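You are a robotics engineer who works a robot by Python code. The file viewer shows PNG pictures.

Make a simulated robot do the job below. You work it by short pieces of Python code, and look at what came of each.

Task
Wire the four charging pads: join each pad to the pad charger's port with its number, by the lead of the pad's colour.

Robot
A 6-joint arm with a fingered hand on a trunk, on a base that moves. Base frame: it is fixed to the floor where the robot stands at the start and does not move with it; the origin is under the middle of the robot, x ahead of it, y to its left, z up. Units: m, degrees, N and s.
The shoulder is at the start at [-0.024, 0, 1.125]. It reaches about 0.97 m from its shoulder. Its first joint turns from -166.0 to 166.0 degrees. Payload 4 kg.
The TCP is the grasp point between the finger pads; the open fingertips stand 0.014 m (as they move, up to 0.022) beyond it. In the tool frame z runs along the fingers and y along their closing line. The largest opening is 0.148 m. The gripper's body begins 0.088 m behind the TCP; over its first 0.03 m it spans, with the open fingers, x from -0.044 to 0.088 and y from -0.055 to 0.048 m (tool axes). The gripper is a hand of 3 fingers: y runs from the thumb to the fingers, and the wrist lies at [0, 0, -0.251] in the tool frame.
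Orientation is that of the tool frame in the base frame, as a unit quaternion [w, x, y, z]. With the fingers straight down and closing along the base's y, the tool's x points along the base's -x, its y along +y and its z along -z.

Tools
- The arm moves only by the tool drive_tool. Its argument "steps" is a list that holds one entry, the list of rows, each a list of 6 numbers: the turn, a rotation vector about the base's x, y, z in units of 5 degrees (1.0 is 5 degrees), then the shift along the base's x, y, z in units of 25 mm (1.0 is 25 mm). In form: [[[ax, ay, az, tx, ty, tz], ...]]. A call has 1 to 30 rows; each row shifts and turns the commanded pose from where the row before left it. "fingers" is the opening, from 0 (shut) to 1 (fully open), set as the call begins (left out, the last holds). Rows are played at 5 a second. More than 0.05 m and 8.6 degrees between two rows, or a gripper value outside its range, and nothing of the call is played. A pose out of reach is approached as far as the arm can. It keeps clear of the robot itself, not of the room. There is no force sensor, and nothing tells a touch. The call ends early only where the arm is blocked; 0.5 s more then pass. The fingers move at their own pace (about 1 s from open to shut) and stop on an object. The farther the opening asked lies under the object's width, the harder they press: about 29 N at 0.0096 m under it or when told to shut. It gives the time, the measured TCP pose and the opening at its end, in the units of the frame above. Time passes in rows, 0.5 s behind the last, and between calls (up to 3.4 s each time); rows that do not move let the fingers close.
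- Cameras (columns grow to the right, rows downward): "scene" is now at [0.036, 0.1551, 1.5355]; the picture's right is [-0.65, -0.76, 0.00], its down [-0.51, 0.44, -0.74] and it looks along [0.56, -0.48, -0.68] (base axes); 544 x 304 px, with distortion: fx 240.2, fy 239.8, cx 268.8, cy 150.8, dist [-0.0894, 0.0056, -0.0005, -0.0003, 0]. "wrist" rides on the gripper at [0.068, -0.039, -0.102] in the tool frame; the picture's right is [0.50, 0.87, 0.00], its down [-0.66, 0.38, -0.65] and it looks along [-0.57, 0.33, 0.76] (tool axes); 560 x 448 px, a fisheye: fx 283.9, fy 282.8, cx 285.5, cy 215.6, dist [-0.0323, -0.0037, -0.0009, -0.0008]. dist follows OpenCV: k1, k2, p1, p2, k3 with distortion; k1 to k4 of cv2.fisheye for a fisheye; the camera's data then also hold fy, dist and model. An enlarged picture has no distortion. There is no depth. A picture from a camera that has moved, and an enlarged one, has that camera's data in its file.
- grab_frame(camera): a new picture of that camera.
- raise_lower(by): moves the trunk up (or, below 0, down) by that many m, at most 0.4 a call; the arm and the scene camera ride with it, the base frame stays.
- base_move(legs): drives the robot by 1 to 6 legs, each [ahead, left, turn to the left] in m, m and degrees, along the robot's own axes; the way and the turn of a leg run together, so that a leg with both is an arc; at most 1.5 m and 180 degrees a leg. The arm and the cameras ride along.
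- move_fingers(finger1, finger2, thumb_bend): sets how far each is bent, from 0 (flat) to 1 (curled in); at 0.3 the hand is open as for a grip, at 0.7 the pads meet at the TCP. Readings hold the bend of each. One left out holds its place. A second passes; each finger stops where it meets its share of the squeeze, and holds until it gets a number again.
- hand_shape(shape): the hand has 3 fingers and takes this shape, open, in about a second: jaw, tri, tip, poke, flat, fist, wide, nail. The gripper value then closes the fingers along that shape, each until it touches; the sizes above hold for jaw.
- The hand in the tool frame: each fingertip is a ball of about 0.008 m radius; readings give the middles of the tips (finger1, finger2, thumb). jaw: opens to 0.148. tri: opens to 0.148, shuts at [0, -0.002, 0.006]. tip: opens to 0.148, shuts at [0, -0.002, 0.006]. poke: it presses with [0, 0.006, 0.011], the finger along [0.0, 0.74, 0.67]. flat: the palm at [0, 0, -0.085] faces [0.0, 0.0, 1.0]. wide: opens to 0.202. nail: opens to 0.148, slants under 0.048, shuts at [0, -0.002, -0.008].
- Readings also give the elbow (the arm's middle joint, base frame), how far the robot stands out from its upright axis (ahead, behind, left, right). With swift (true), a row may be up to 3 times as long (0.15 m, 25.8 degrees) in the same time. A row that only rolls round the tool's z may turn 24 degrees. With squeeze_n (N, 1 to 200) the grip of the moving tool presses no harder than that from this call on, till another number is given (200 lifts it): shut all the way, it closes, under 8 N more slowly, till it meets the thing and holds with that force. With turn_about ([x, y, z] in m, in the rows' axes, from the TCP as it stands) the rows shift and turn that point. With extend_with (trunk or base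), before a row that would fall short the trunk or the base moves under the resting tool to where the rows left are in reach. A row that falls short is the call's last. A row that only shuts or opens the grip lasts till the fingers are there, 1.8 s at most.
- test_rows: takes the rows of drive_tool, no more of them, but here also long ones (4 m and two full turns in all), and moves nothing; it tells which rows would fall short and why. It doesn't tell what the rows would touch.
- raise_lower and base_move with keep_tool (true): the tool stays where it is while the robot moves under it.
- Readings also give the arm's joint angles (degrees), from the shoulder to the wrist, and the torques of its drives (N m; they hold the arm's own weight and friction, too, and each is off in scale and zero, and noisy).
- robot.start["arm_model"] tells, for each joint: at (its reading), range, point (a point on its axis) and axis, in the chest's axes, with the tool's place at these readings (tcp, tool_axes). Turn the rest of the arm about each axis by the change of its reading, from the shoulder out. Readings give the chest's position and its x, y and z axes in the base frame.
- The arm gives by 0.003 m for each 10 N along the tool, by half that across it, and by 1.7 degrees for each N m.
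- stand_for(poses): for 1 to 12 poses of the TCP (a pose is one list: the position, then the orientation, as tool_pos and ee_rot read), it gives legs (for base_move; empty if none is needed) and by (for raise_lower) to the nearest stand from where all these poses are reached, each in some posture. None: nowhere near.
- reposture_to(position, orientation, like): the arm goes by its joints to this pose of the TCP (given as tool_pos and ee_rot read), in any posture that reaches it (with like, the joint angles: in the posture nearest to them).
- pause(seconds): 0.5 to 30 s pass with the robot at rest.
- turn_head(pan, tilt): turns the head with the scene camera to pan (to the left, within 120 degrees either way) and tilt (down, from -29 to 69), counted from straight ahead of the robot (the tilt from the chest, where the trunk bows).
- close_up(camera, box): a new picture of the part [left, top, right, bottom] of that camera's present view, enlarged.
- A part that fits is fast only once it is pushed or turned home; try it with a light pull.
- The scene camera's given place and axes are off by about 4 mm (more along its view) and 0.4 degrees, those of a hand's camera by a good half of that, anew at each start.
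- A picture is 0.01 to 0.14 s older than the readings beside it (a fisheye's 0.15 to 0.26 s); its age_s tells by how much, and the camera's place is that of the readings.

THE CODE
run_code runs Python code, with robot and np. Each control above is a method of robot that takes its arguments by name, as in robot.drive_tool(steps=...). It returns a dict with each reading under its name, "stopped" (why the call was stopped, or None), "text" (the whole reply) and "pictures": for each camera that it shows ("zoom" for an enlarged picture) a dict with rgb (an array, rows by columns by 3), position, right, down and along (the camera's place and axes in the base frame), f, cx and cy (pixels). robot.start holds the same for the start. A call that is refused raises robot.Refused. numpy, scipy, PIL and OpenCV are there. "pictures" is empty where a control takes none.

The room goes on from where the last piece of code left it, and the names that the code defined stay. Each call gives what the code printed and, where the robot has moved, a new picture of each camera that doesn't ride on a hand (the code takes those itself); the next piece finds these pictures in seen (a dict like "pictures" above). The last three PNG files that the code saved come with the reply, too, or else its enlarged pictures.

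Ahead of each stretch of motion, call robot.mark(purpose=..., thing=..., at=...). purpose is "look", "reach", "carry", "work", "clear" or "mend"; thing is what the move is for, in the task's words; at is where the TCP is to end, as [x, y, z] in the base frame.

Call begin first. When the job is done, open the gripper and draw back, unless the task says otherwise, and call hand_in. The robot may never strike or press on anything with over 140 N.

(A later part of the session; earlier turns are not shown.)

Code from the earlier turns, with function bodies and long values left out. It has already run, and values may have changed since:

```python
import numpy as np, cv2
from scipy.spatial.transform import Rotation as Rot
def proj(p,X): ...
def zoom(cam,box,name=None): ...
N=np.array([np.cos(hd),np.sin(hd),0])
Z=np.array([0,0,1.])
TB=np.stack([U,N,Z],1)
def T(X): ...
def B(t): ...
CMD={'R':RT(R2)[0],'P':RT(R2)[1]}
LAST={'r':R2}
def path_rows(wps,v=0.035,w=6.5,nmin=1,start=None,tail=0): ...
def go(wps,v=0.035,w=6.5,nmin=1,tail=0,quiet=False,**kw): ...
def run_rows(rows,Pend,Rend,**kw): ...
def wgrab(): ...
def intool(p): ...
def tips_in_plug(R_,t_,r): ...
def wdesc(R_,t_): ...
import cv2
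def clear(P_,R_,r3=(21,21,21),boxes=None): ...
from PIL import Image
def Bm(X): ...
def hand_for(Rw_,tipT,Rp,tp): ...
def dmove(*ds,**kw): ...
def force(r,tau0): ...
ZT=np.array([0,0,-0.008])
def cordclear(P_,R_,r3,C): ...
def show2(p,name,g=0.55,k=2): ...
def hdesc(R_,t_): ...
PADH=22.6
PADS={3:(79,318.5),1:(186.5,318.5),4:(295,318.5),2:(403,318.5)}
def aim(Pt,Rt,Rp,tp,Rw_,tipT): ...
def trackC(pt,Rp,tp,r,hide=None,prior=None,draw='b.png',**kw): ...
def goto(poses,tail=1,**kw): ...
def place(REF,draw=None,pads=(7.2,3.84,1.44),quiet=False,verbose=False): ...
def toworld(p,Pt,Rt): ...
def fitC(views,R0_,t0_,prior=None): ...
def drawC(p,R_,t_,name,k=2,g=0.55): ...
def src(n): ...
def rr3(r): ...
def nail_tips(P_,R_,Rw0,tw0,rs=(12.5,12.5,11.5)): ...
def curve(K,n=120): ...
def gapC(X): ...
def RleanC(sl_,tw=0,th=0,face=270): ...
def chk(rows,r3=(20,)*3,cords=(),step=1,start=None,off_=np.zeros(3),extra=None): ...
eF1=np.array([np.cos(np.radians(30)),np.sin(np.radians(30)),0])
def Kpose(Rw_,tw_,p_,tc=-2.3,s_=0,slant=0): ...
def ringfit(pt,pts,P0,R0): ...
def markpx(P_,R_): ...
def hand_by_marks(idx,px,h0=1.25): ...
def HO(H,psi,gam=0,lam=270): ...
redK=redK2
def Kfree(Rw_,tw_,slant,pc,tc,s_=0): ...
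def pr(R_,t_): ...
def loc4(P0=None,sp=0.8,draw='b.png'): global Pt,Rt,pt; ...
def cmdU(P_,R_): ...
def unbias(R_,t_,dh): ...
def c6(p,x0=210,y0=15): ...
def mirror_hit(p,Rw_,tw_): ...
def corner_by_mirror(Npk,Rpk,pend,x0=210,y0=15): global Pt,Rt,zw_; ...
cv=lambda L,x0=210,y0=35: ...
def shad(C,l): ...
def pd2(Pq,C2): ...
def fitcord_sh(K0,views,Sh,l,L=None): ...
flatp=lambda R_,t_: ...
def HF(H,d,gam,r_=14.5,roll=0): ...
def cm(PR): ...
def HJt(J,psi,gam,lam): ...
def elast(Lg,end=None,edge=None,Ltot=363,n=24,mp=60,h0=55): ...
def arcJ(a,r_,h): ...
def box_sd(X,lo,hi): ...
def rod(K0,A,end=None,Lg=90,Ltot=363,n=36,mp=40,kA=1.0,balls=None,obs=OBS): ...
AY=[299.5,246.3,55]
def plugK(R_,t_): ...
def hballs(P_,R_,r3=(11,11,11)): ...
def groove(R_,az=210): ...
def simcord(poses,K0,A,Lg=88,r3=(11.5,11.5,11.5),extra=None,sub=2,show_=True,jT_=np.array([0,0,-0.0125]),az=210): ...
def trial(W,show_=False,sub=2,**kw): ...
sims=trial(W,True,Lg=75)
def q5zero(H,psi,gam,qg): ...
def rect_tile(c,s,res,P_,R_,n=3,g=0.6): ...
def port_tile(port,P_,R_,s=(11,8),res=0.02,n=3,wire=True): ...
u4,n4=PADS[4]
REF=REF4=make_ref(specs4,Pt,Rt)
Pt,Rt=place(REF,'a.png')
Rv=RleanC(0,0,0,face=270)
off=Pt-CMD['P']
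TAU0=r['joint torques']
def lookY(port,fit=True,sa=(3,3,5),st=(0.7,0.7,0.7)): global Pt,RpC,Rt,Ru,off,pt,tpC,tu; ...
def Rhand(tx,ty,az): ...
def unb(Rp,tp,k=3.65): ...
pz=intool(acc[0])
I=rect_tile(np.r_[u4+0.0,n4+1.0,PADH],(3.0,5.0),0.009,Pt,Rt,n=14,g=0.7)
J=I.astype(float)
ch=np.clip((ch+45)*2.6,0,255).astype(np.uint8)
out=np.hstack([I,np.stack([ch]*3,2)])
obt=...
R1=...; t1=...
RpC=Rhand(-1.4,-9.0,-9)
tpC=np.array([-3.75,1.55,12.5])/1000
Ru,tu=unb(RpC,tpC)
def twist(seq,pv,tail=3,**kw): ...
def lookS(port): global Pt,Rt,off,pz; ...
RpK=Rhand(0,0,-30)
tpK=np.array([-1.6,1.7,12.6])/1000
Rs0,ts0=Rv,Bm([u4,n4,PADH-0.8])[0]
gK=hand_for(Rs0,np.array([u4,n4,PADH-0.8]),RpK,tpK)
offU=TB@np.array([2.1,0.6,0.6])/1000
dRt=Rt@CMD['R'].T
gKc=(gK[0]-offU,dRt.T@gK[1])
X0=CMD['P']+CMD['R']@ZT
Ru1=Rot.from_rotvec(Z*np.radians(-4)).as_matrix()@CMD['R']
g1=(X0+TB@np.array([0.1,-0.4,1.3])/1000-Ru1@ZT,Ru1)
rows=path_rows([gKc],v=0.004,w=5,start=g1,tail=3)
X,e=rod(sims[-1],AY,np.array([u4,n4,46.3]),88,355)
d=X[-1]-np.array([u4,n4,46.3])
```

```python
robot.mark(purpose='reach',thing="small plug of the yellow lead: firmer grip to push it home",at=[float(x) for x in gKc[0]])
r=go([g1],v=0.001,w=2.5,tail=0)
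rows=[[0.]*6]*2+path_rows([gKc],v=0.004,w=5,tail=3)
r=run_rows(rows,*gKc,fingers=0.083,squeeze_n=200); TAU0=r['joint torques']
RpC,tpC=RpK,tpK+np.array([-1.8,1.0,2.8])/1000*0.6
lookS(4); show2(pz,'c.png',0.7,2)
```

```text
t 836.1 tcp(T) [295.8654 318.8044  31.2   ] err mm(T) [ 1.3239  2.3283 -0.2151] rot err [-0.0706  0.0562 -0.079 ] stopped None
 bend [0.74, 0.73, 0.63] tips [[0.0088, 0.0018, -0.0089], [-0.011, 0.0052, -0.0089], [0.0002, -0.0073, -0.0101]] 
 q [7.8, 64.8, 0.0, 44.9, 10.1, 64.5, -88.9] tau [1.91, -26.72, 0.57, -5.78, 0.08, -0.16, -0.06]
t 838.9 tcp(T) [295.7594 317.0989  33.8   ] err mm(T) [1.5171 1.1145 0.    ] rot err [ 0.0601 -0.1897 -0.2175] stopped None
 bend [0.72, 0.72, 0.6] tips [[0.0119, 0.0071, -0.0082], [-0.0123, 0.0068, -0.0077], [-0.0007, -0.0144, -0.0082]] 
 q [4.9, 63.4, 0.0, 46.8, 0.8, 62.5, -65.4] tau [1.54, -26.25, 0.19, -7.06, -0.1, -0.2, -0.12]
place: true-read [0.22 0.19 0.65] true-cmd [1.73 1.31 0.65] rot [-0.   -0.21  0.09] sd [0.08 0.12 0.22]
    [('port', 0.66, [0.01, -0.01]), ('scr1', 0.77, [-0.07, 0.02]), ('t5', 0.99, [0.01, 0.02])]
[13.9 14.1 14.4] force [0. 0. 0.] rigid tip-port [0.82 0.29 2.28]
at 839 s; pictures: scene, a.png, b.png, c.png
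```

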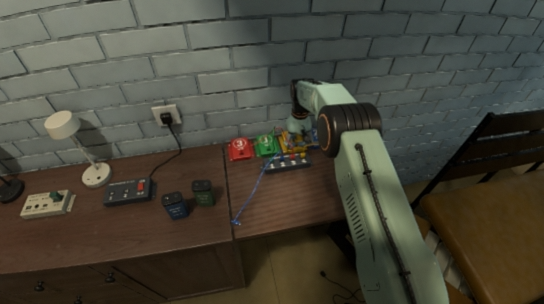

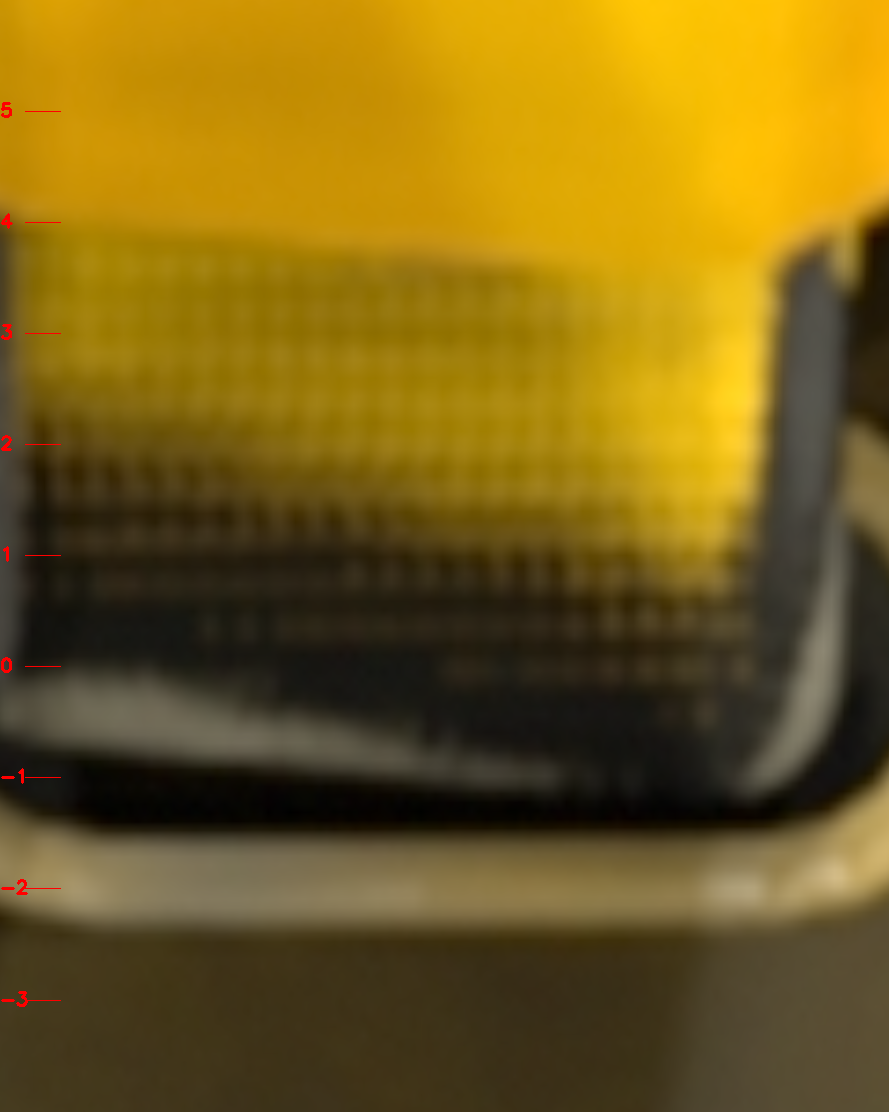

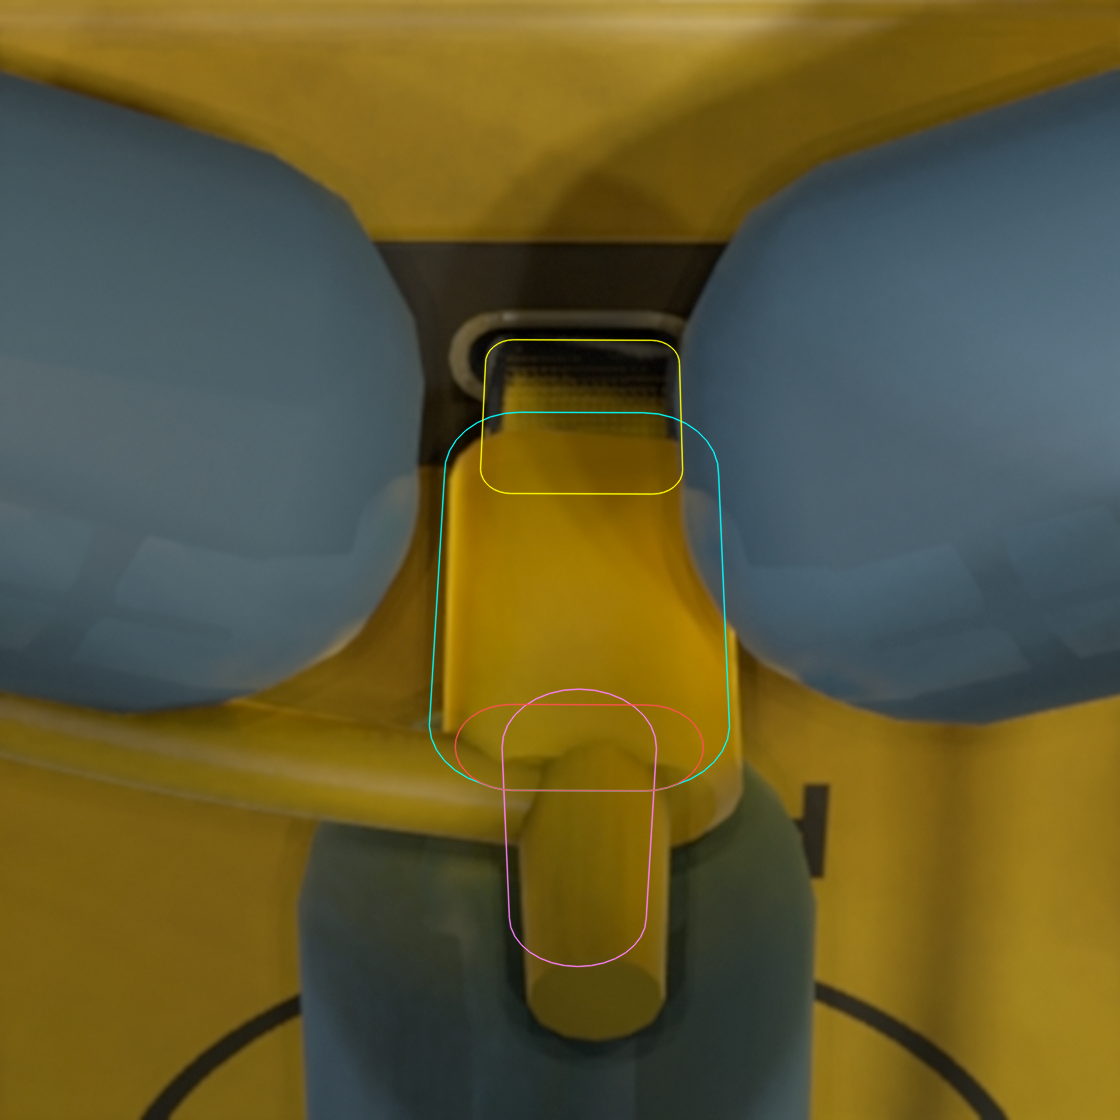

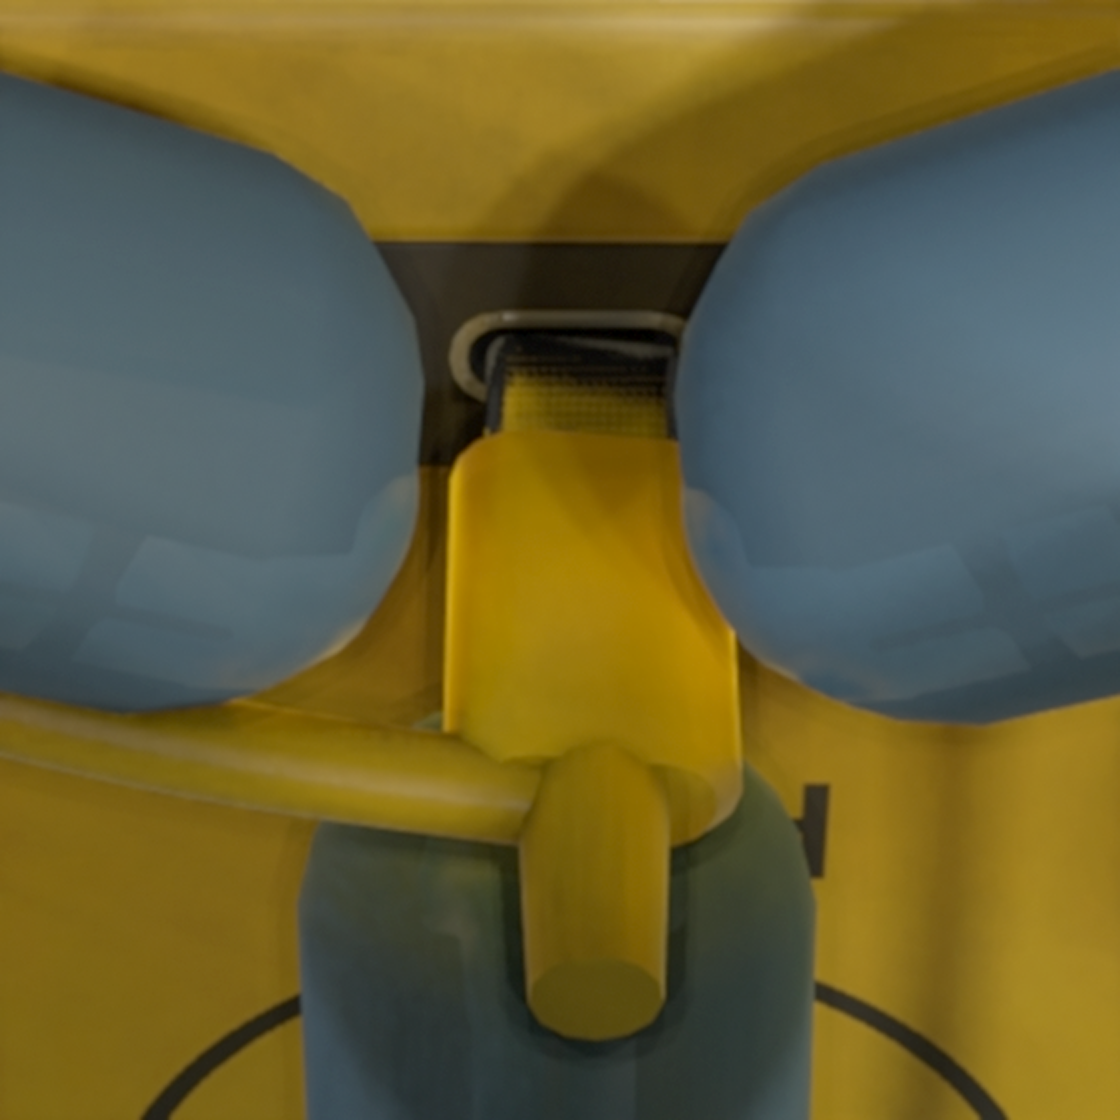

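```python
pt=pz
obw={'body':[(449,490),(446,600),(444,720),(456,458),(478,440),(505,432),(590,435),(670,440),(737,640),(742,740),(741,795),(720,826),(675,845)],'rel':[(521,850),(526,980),(668,820),(666,980)],'end':[(527,1000),(545,970),(595,957),(645,970),(665,1000),(645,1030),(597,1041),(548,1030)],'shell':[(485,425),(487,365),(505,335),(580,342),(660,350)]}
R1,t1,s=fitC([(pt,obw,2.0)],Rhand(-4,-2,-30),tpC); print(hdesc(R1,t1),s.sd.round(2),round(s.cost,1)); print(wdesc(Rt@R1,Pt+Rt@t1))
L=trackC(pt,R1,t1,r,None,None,'b.png',sa=(2,2,3),st=(0.5,0.5,0.5),n=2000,keep=6); R2,t2=L[0][:2]; print(wdesc(Rt@R2,Pt+Rt@t2))
for k in (0,1.3,2.5):
    Ru,tu=unb(R2,t2,k); X=tips_in_plug(Ru,tu,r); print(k,(T(Pt+Rt@tu)*1000-[u4,n4,PADH]).round(2),X.round(1).tolist(),gapC(X))
I=port_tile(4,Pt,Rt,s=(6.5,5),res=0.011,n=8); Image.fromarray(I).save('a.png')
```

```text
tool tip [-0.73  1.38 11.19] axis tilt x 4.32 y -3.46 normal az -22.3 [0.43 0.23 0.73 0.4  0.48 2.05] 1.9
tip [295.16 318.57  23.25] axis [ 0.016 -0.099 -0.995] (yaw -80.9) top [-0.131 -0.982  0.139]
   tool tip [-0.9   1.46 11.72] axis tilt x 4.86 y -3.77 normal az -22.9 155 198
   tool tip [-0.9   1.46 11.71] axis tilt x 4.87 y -3.77 normal az -22.6 154 198
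   tool tip [-0.9   1.46 11.72] axis tilt x 4.88 y -3.78 normal az -22.6 153 197
tip [295.17 318.75  22.73] axis [ 0.016 -0.11  -0.993] (yaw -81.9) top [-0.122 -0.981  0.15 ]
0 [-0.5  -0.07  0.13] [[-9.7, 12.4, -19.1], [0.1, -9.6, -20.6], [15.0, 9.2, -18.7]] [ 3.3 -1.5  4.5]
1.3 [-0.5  -0.82  1.18] [[-9.8, 11.5, -18.1], [-0.0, -10.5, -19.7], [14.9, 8.3, -17.8]] [ 2.6 -0.6  3.9]
2.5 [-0.5  -1.52  2.16] [[-9.9, 10.7, -17.2], [-0.2, -11.3, -18.8], [14.8, 7.5, -16.9]] [2.  0.3 3.4]
at 839 s; pictures: b.png, a.png
```

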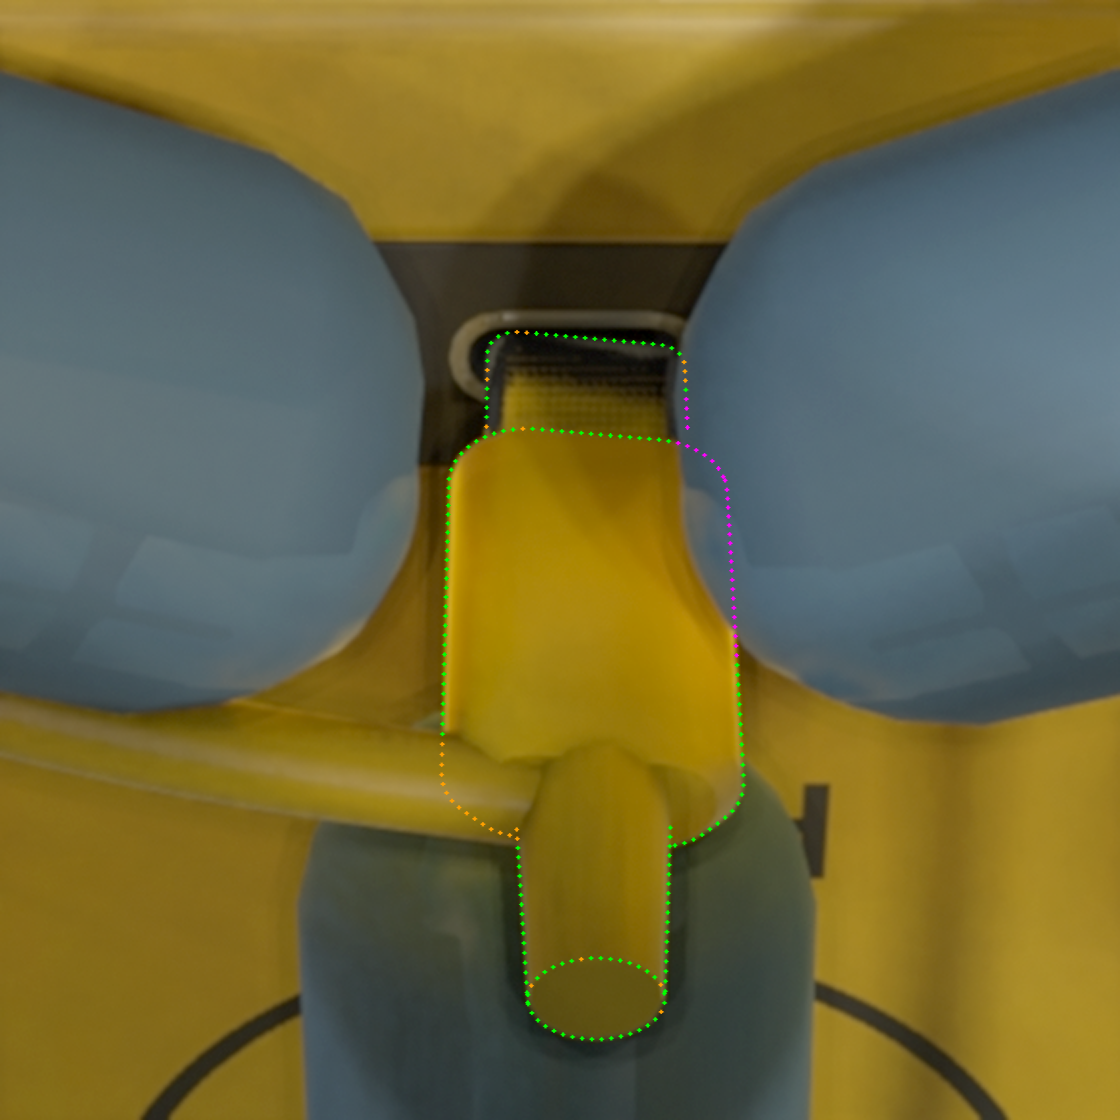

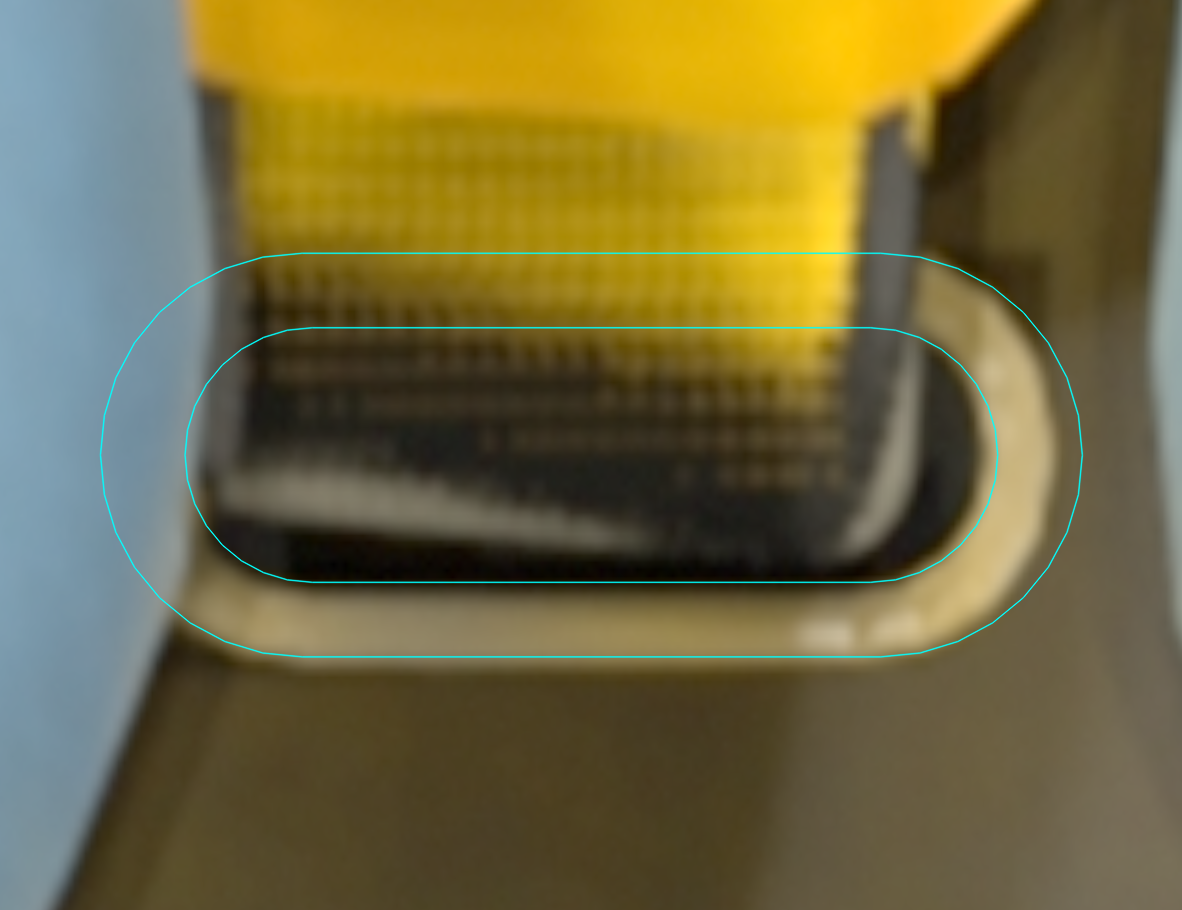

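```python
robot.mark(purpose='mend',thing="small plug of the yellow lead: it rests on the slot's lip, grip it square",at=[float(x) for x in CMD['P']+Z*0.002])
r=twist([([0,0,-2.5],[-0.5,0.3,1.2]),([0,0,-5],[-0.9,0.5,2.2])],ZT,tail=1)
r=dmove([0,0,0],tail=3,fingers=0.02,squeeze_n=6); TAU0=r['joint torques']
RpC,tpC=Rhand(0,0,-27),np.array([-2.8,2.2,14.0])/1000
def lookT(port,k=1.0,fit=True,sa=(4,4,8),st=(1,1,1),hide=None):
    global Pt,Rt,pt,RpC,tpC,off,Ru,tu
    r=LAST['r']; Pt,Rt=place(REF); off=Pt-CMD['P']
    q=proj(intool(wgrab()),np.array([0,0,-0.004]))[0]
    acc=[zoom('wrist',[q[0]-46,q[1]-46,q[0]+46,q[1]+46]) for i in range(3)]; pt=intool(acc[0]); pt['rgb']=np.mean([a['rgb'] for a in acc],0).astype(np.uint8)
    if fit:
        y0=proj(pt,tpC-RpC[:,2]*0.0075)[0,1]-30
        L=trackC(pt,RpC,tpC,r,(lambda q:q[:,1]<y0) if hide else None,None,'b.png',sa=sa,st=st,n=3000,keep=6); RpC,tpC=L[0][:2]
    else: drawC(pt,RpC,tpC,'b.png',g=0.7)
    Ru,tu=unb(RpC,tpC,k); X=tips_in_plug(Ru,tu,r); print(X.round(1).tolist(),gapC(X),rr3(r),'force',(force(r,TAU0)@TB).round(1))
    print('tip-port',(T(Pt+Rt@tu)*1000-np.r_[PADS[port],PADH]).round(2),wdesc(Rt@Ru,Pt+Rt@tu)[25:])
    I=port_tile(port,Pt,Rt,s=(6.5,6),res=0.012,n=6)
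    for n_ in range(-5,6): y=int((6.0-n_)/0.012); cv2.putText(I,str(n_),(0,y+5),0,0.6,(255,0,0),2); cv2.line(I,(25,y),(60,y),(255,0,0),1)
    Image.fromarray(I).save('a.png')
lookT(4,hide=True)
```

```text
t 839.6 tcp(T) [293.7907 318.0656  35.9   ] err mm(T) [ 0.4517  1.5771 -0.1   ] rot err [ 0.0192 -0.3162 -0.1395] stopped None
 bend [0.72, 0.72, 0.6] tips [[0.0119, 0.0071, -0.0082], [-0.0123, 0.0068, -0.0077], [-0.0007, -0.0144, -0.0082]] 
 q [4.8, 63.2, 0.0, 46.9, 0.8, 62.6, -60.3] tau [1.99, -27.24, 0.2, -6.68, 0.02, -0.31, -0.07]
t 841.0 tcp(T) [294.0405 317.9328  36.1   ] err mm(T) [0.7014 1.4443 0.1   ] rot err [ 0.0192 -0.3162 -0.1395] stopped None
 bend [0.73, 0.73, 0.62] tips [[0.0103, 0.0051, -0.0087], [-0.009, 0.0048, -0.0085], [-0.0004, -0.0097, -0.0079]] 
 q [4.8, 63.2, 0.0, 46.9, 0.8, 62.6, -60.3] tau [1.74, -26.71, 0.29, -6.7, -0.14, -0.34, -0.11]
place: true-read [ 0.74 -0.5   0.45] true-cmd [1.45 0.94 0.55] rot [ 0.   -0.06  0.01] sd [0.07 0.09 0.17]
    [('scrL', 0.71, [-0.04, -0.03]), ('p2', 0.89, [-0.01, 0.0]), ('scr1', 0.93, [0.01, 0.02]), ('t5', 0.99, [0.01, 0.0])]
   tool tip [-3.1   0.99 15.12] axis tilt x -1.27 y -4.36 normal az -25.0 71 87
   tool tip [-3.12  1.01 15.14] axis tilt x -1.27 y -4.35 normal az -25.0 71 87
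   tool tip [-3.12  1.   15.12] axis tilt x -1.30 y -4.34 normal az -25.1 70 87
[[-7.6, 10.1, -23.6], [0.8, -7.3, -22.9], [10.2, 6.7, -21.4]] [ 0.3 -3.8 -0.8] [11.5 10.2  9.7] force [0. 0. 0.]
tip-port [ 0.02  1.09 -0.37] ] axis [ 0.075 -0.029 -0.997] (yaw -21.2) top [-0.173 -0.985  0.016]
at 841 s; pictures: scene, b.png, a.png
```

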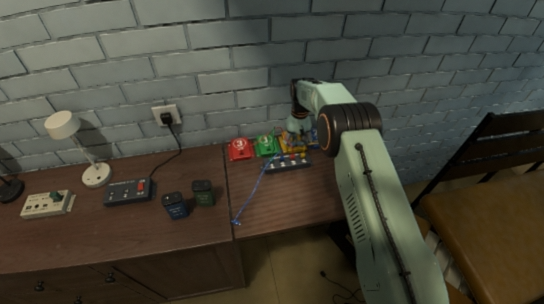

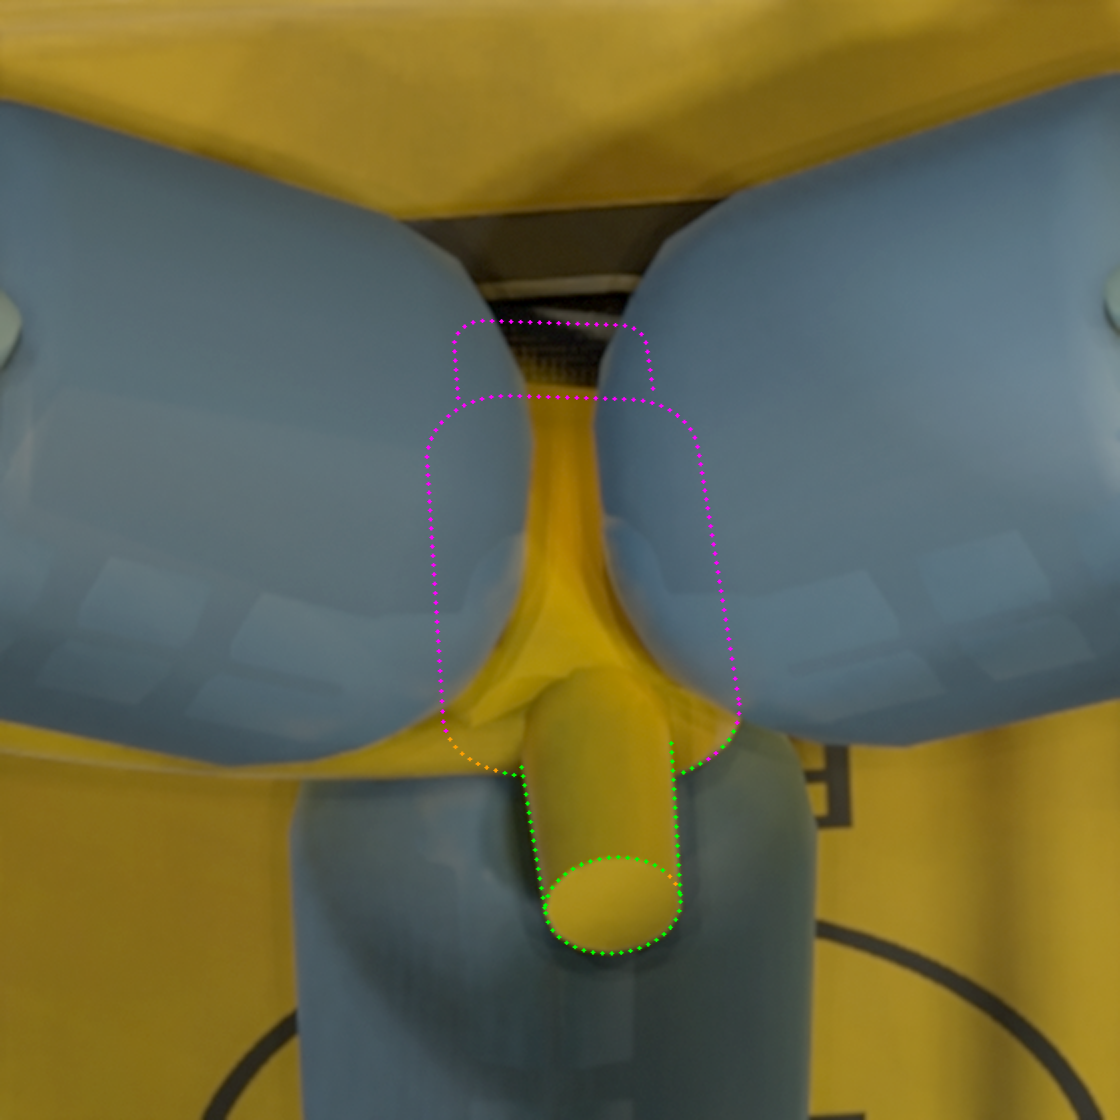

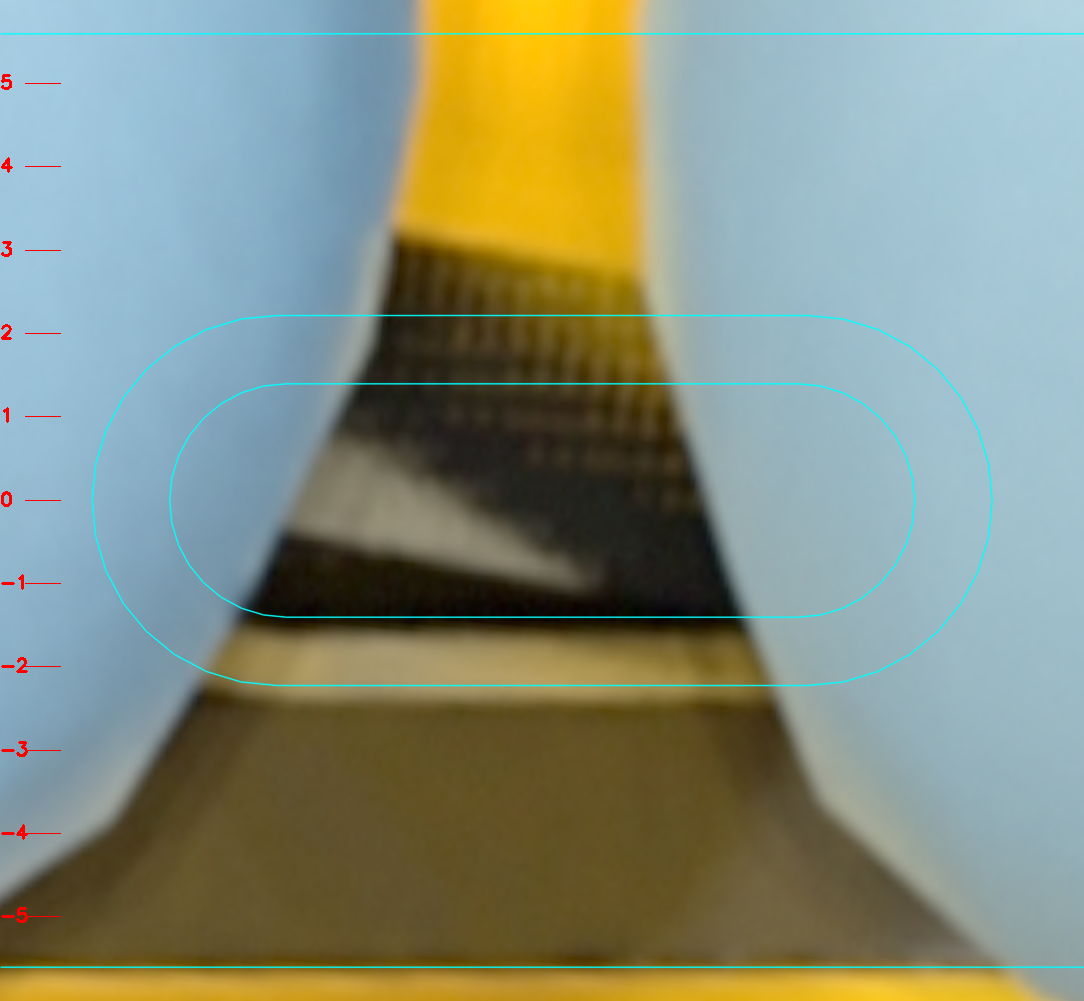

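```python
def rect2px(pts,port=4):
    X=Bm(np.array([[PADS[port][0]+a,PADS[port][1]+b,PADH] for a,b in pts])); return (proj(toworld(pt,Pt,Rt),X)+0.5)*2-0.5
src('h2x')
sh_=[tuple(p) for p in rect2px([(-1.7,3.22),(-0.3,2.93),(1.1,2.66)])]; tp_=[tuple(p) for p in rect2px([(-3.0,-0.42),(-1.5,-0.72),(0.5,-1.1)])]
obw={'body':sh_+[(740,715),(732,742),(710,762),(683,773)],'shell':tp_,'rel':[(524,775),(542,890),(671,745),(680,880)],'end':[(545,910),(565,870),(612,856),(662,868),(680,902),(660,940),(608,953),(562,940)]}
R1,t1,s=fitC([(pt,obw,1.5)],RpC,tpC); print(hdesc(R1,t1),s.sd.round(2),round(s.cost,1))
for k in (0,1,2,3):
    Ru,tu=unb(R1,t1,k); X=tips_in_plug(Ru,tu,r); print(k,(T(Pt+Rt@tu)*1000-[u4,n4,PADH]).round(2),X.round(1).tolist(),gapC(X))
print(wdesc(Rt@R1,Pt+Rt@t1)); drawC(pt,R1,t1,'b.png',g=0.7);
```

```text
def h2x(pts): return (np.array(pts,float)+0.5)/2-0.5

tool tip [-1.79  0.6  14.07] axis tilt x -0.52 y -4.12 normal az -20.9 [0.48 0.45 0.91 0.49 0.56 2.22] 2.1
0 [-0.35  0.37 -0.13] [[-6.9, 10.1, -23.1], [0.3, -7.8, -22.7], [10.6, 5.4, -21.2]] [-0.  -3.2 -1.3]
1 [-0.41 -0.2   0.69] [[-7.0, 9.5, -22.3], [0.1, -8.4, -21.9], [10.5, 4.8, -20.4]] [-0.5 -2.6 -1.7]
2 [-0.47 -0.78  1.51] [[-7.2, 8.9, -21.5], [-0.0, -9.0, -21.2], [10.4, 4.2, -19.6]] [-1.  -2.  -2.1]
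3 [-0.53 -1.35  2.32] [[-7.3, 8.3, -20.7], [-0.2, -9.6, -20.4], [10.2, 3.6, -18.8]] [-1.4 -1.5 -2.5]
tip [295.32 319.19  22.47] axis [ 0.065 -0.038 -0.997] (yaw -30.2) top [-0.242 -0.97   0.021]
at 841 s; pictures: b.png
```

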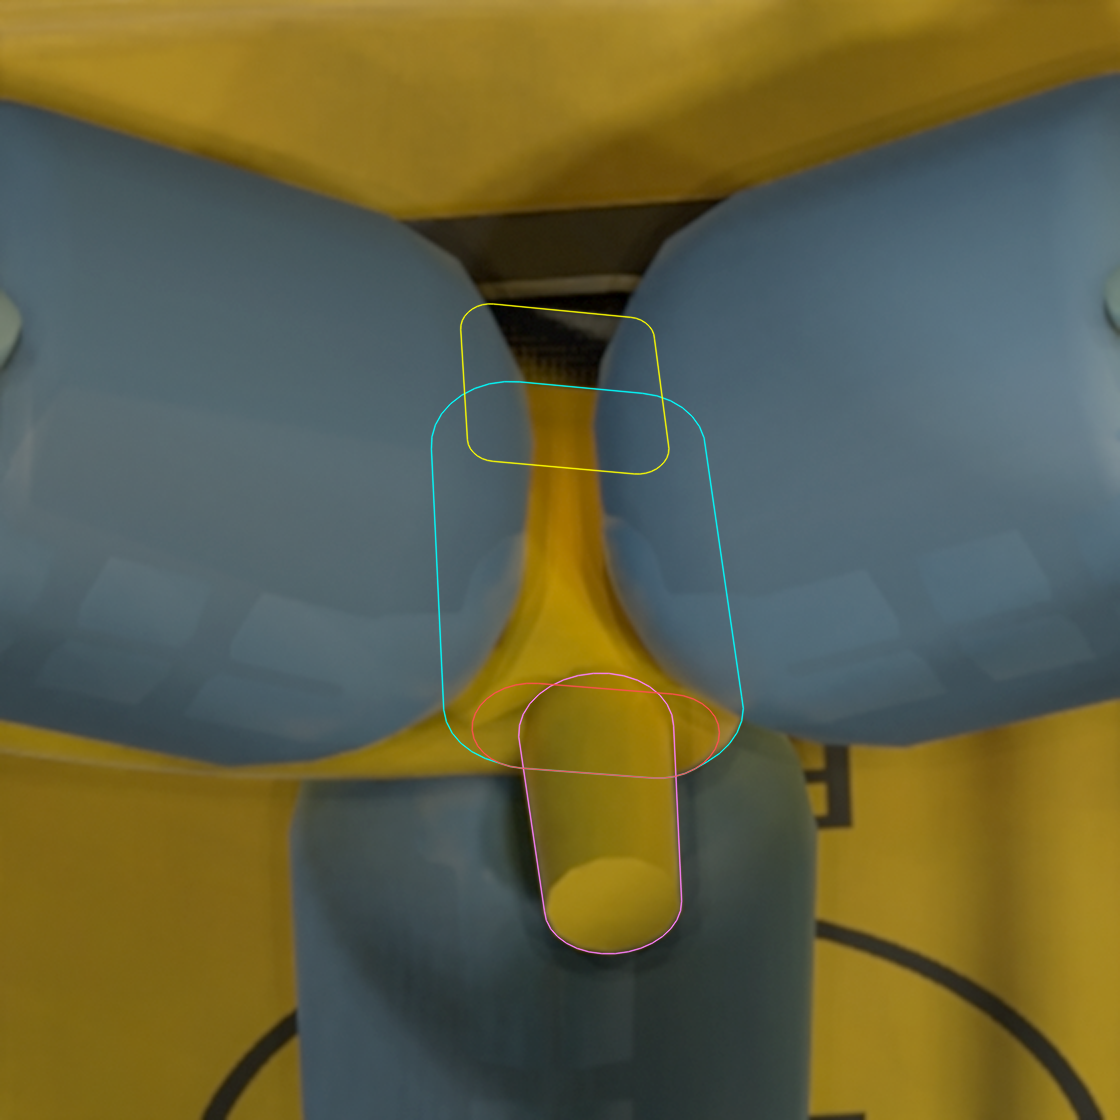

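```python
RpC,tpC=R1,t1; Ru,tu=unb(RpC,tpC,1.0)
g0=(CMD['P']+Z*0.0012,CMD['R'])
g=aim(Pt,Rt,Ru,tu,RleanC(7,0,0,face=270),np.array([u4+0.6,n4,PADH+1.9]))
print((g[1][:,2]@TB).round(3),cordclear(g[0]+off,g[1],(11,)*3,curve(redK)),clear(g[0]+off,g[1],(11,)*3))
robot.mark(purpose='work',thing="small plug of the yellow lead into pad 4's port",at=[float(x) for x in g[0]-Z*0.009])
r=go([g0,g],v=0.0012,w=4.5,tail=3); TAU0=r['joint torques']
lookT(4,sa=(2,2,3),st=(0.5,0.5,0.5),fit=False)
```

```text
[ 0.045  0.015 -0.999] (-5.1, 15) {'pad4': (14.0, 0), 'table': 36.6}
t 842.9 tcp(T) [296.2826 317.7817  36.5   ] err mm(T) [ 2.2988  1.4476 -0.6566] rot err [-0.0424 -0.0632 -0.1876] stopped None
 bend [0.73, 0.73, 0.62] tips [[0.0103, 0.0051, -0.0087], [-0.009, 0.0048, -0.0085], [-0.0004, -0.0097, -0.0079]] 
 q [4.0, 61.7, 0.0, 49.9, -2.3, 59.8, -72.0] tau [1.69, -26.21, 0.08, -6.66, -0.13, -0.25, -0.05]
place: true-read [ 0.21 -1.02  0.72] true-cmd [2.51 0.43 0.06] rot [-0.12 -0.02  0.12] sd [0.06 0.11 0.2 ]
    [('port', 0.59, [-0.09, -0.02]), ('scrR', 0.79, [0.04, 0.0]), ('p2', 0.96, [-0.03, -0.05]), ('scr2', 0.73, [0.08, 0.08]), ('t5', 0.99, [-0.01, 0.01])]
[[-7.0, 9.5, -22.3], [0.1, -8.4, -21.9], [10.5, 4.8, -20.4]] [-0.5 -2.6 -1.7] [11.5 10.2  9.7] force [0. 0. 0.]
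tip-port [ 1.6  -0.58  1.4 ] ] axis [ 0.117 -0.005 -0.993] (yaw -2.3) top [ 0.001 -1.     0.005]
at 843 s; pictures: scene, b.png, a.png
```

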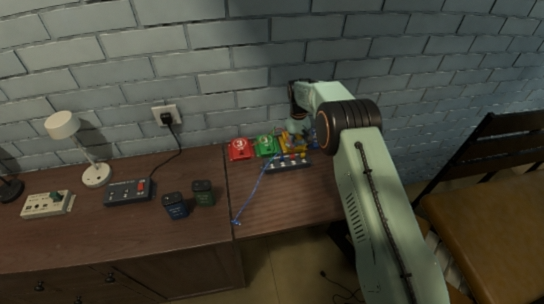

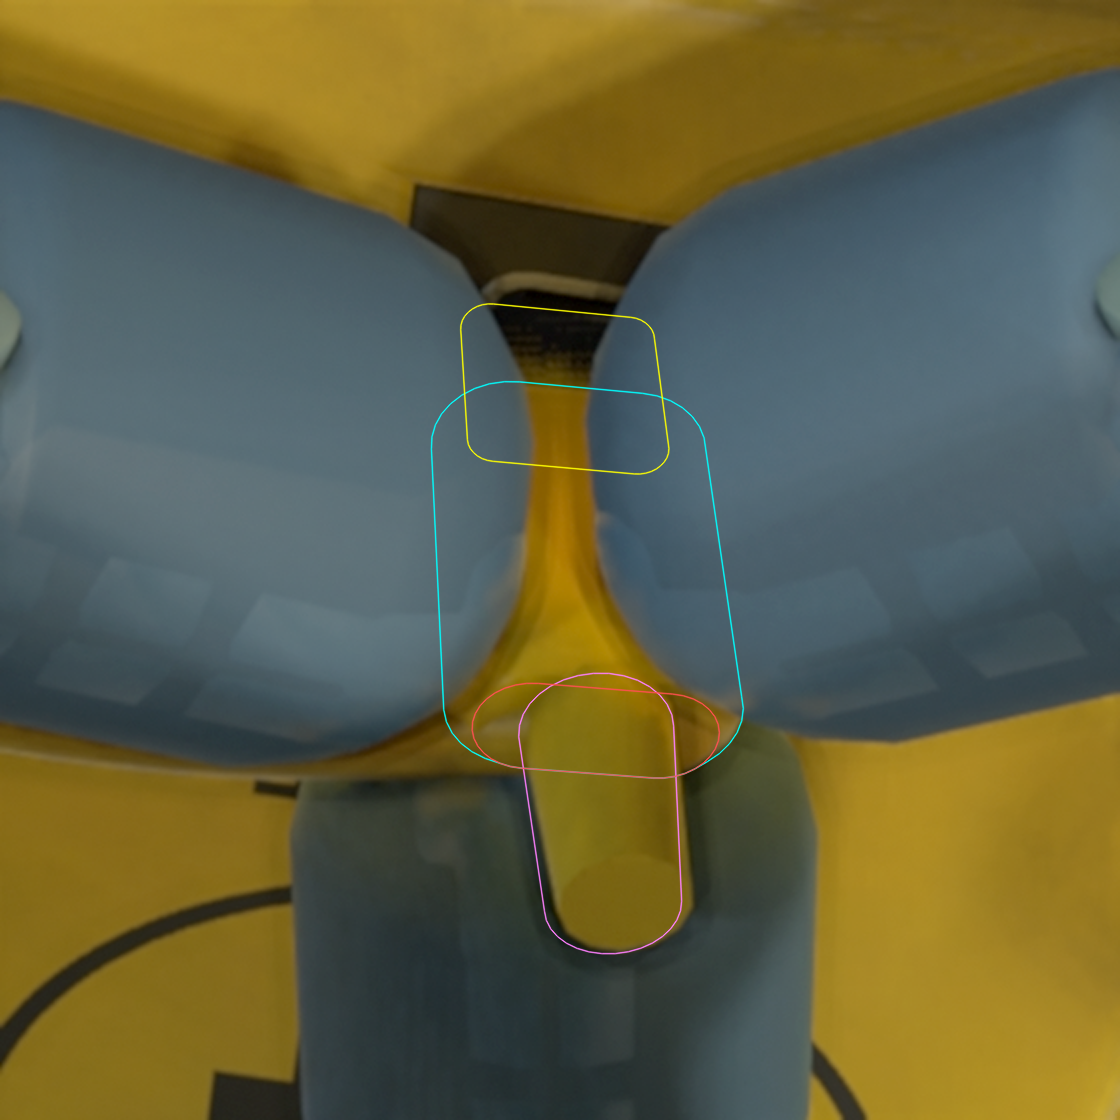

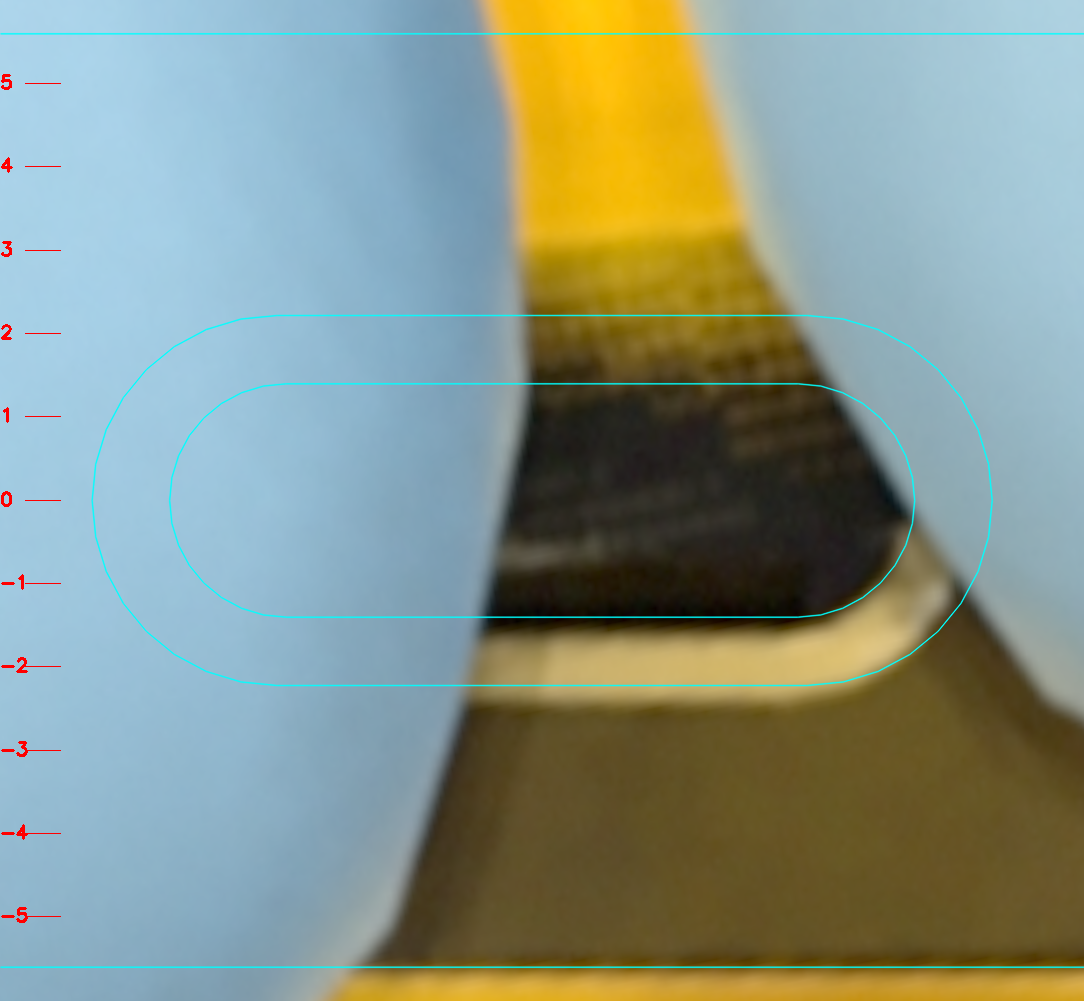

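```python
RpC=Rot.from_rotvec((Rt.T@N)*np.radians(-0.8)).as_matrix()@RpC
r=dmove([-0.6,0.5,-0.3],[-0.25,0,-1.0],tail=3)
lookT(4,fit=False)
```

```text
t 844.0 tcp(T) [295.3555 317.3937  35.5   ] err mm(T) [ 2.2218  0.5596 -0.3566] rot err [ 0.1925  0.0454 -0.2898] stopped None
 bend [0.73, 0.73, 0.62] tips [[0.0103, 0.0051, -0.0087], [-0.009, 0.0048, -0.0085], [-0.0004, -0.0097, -0.0079]] 
 q [3.8, 61.8, 0.0, 49.9, -2.3, 59.7, -71.8] tau [1.54, -26.28, 0.54, -6.32, -0.02, -0.35, -0.09]
place: true-read [-0.33 -0.41  1.07] true-cmd [1.89 0.15 0.72] rot [-0.25 -0.07  0.17] sd [0.07 0.11 0.21]
    [('port', 0.59, [-0.06, -0.02]), ('scrR', 0.77, [0.06, 0.05]), ('p2', 0.96, [-0.06, -0.09]), ('scr2', 0.76, [0.06, 0.1]), ('t5', 0.99, [-0.02, -0.01])]
[[-6.7, 9.5, -22.4], [0.4, -8.4, -21.9], [10.8, 4.8, -20.2]] [-0.6 -2.6 -1.4] [11.5 10.2  9.7] force [0.2 0.4 0.9]
tip-port [ 0.11 -0.33  0.76] ] axis [ 0.13  -0.003 -0.992] (yaw -1.4) top [ 0.    -1.     0.003]
at 844 s; pictures: scene, b.png, a.png
```

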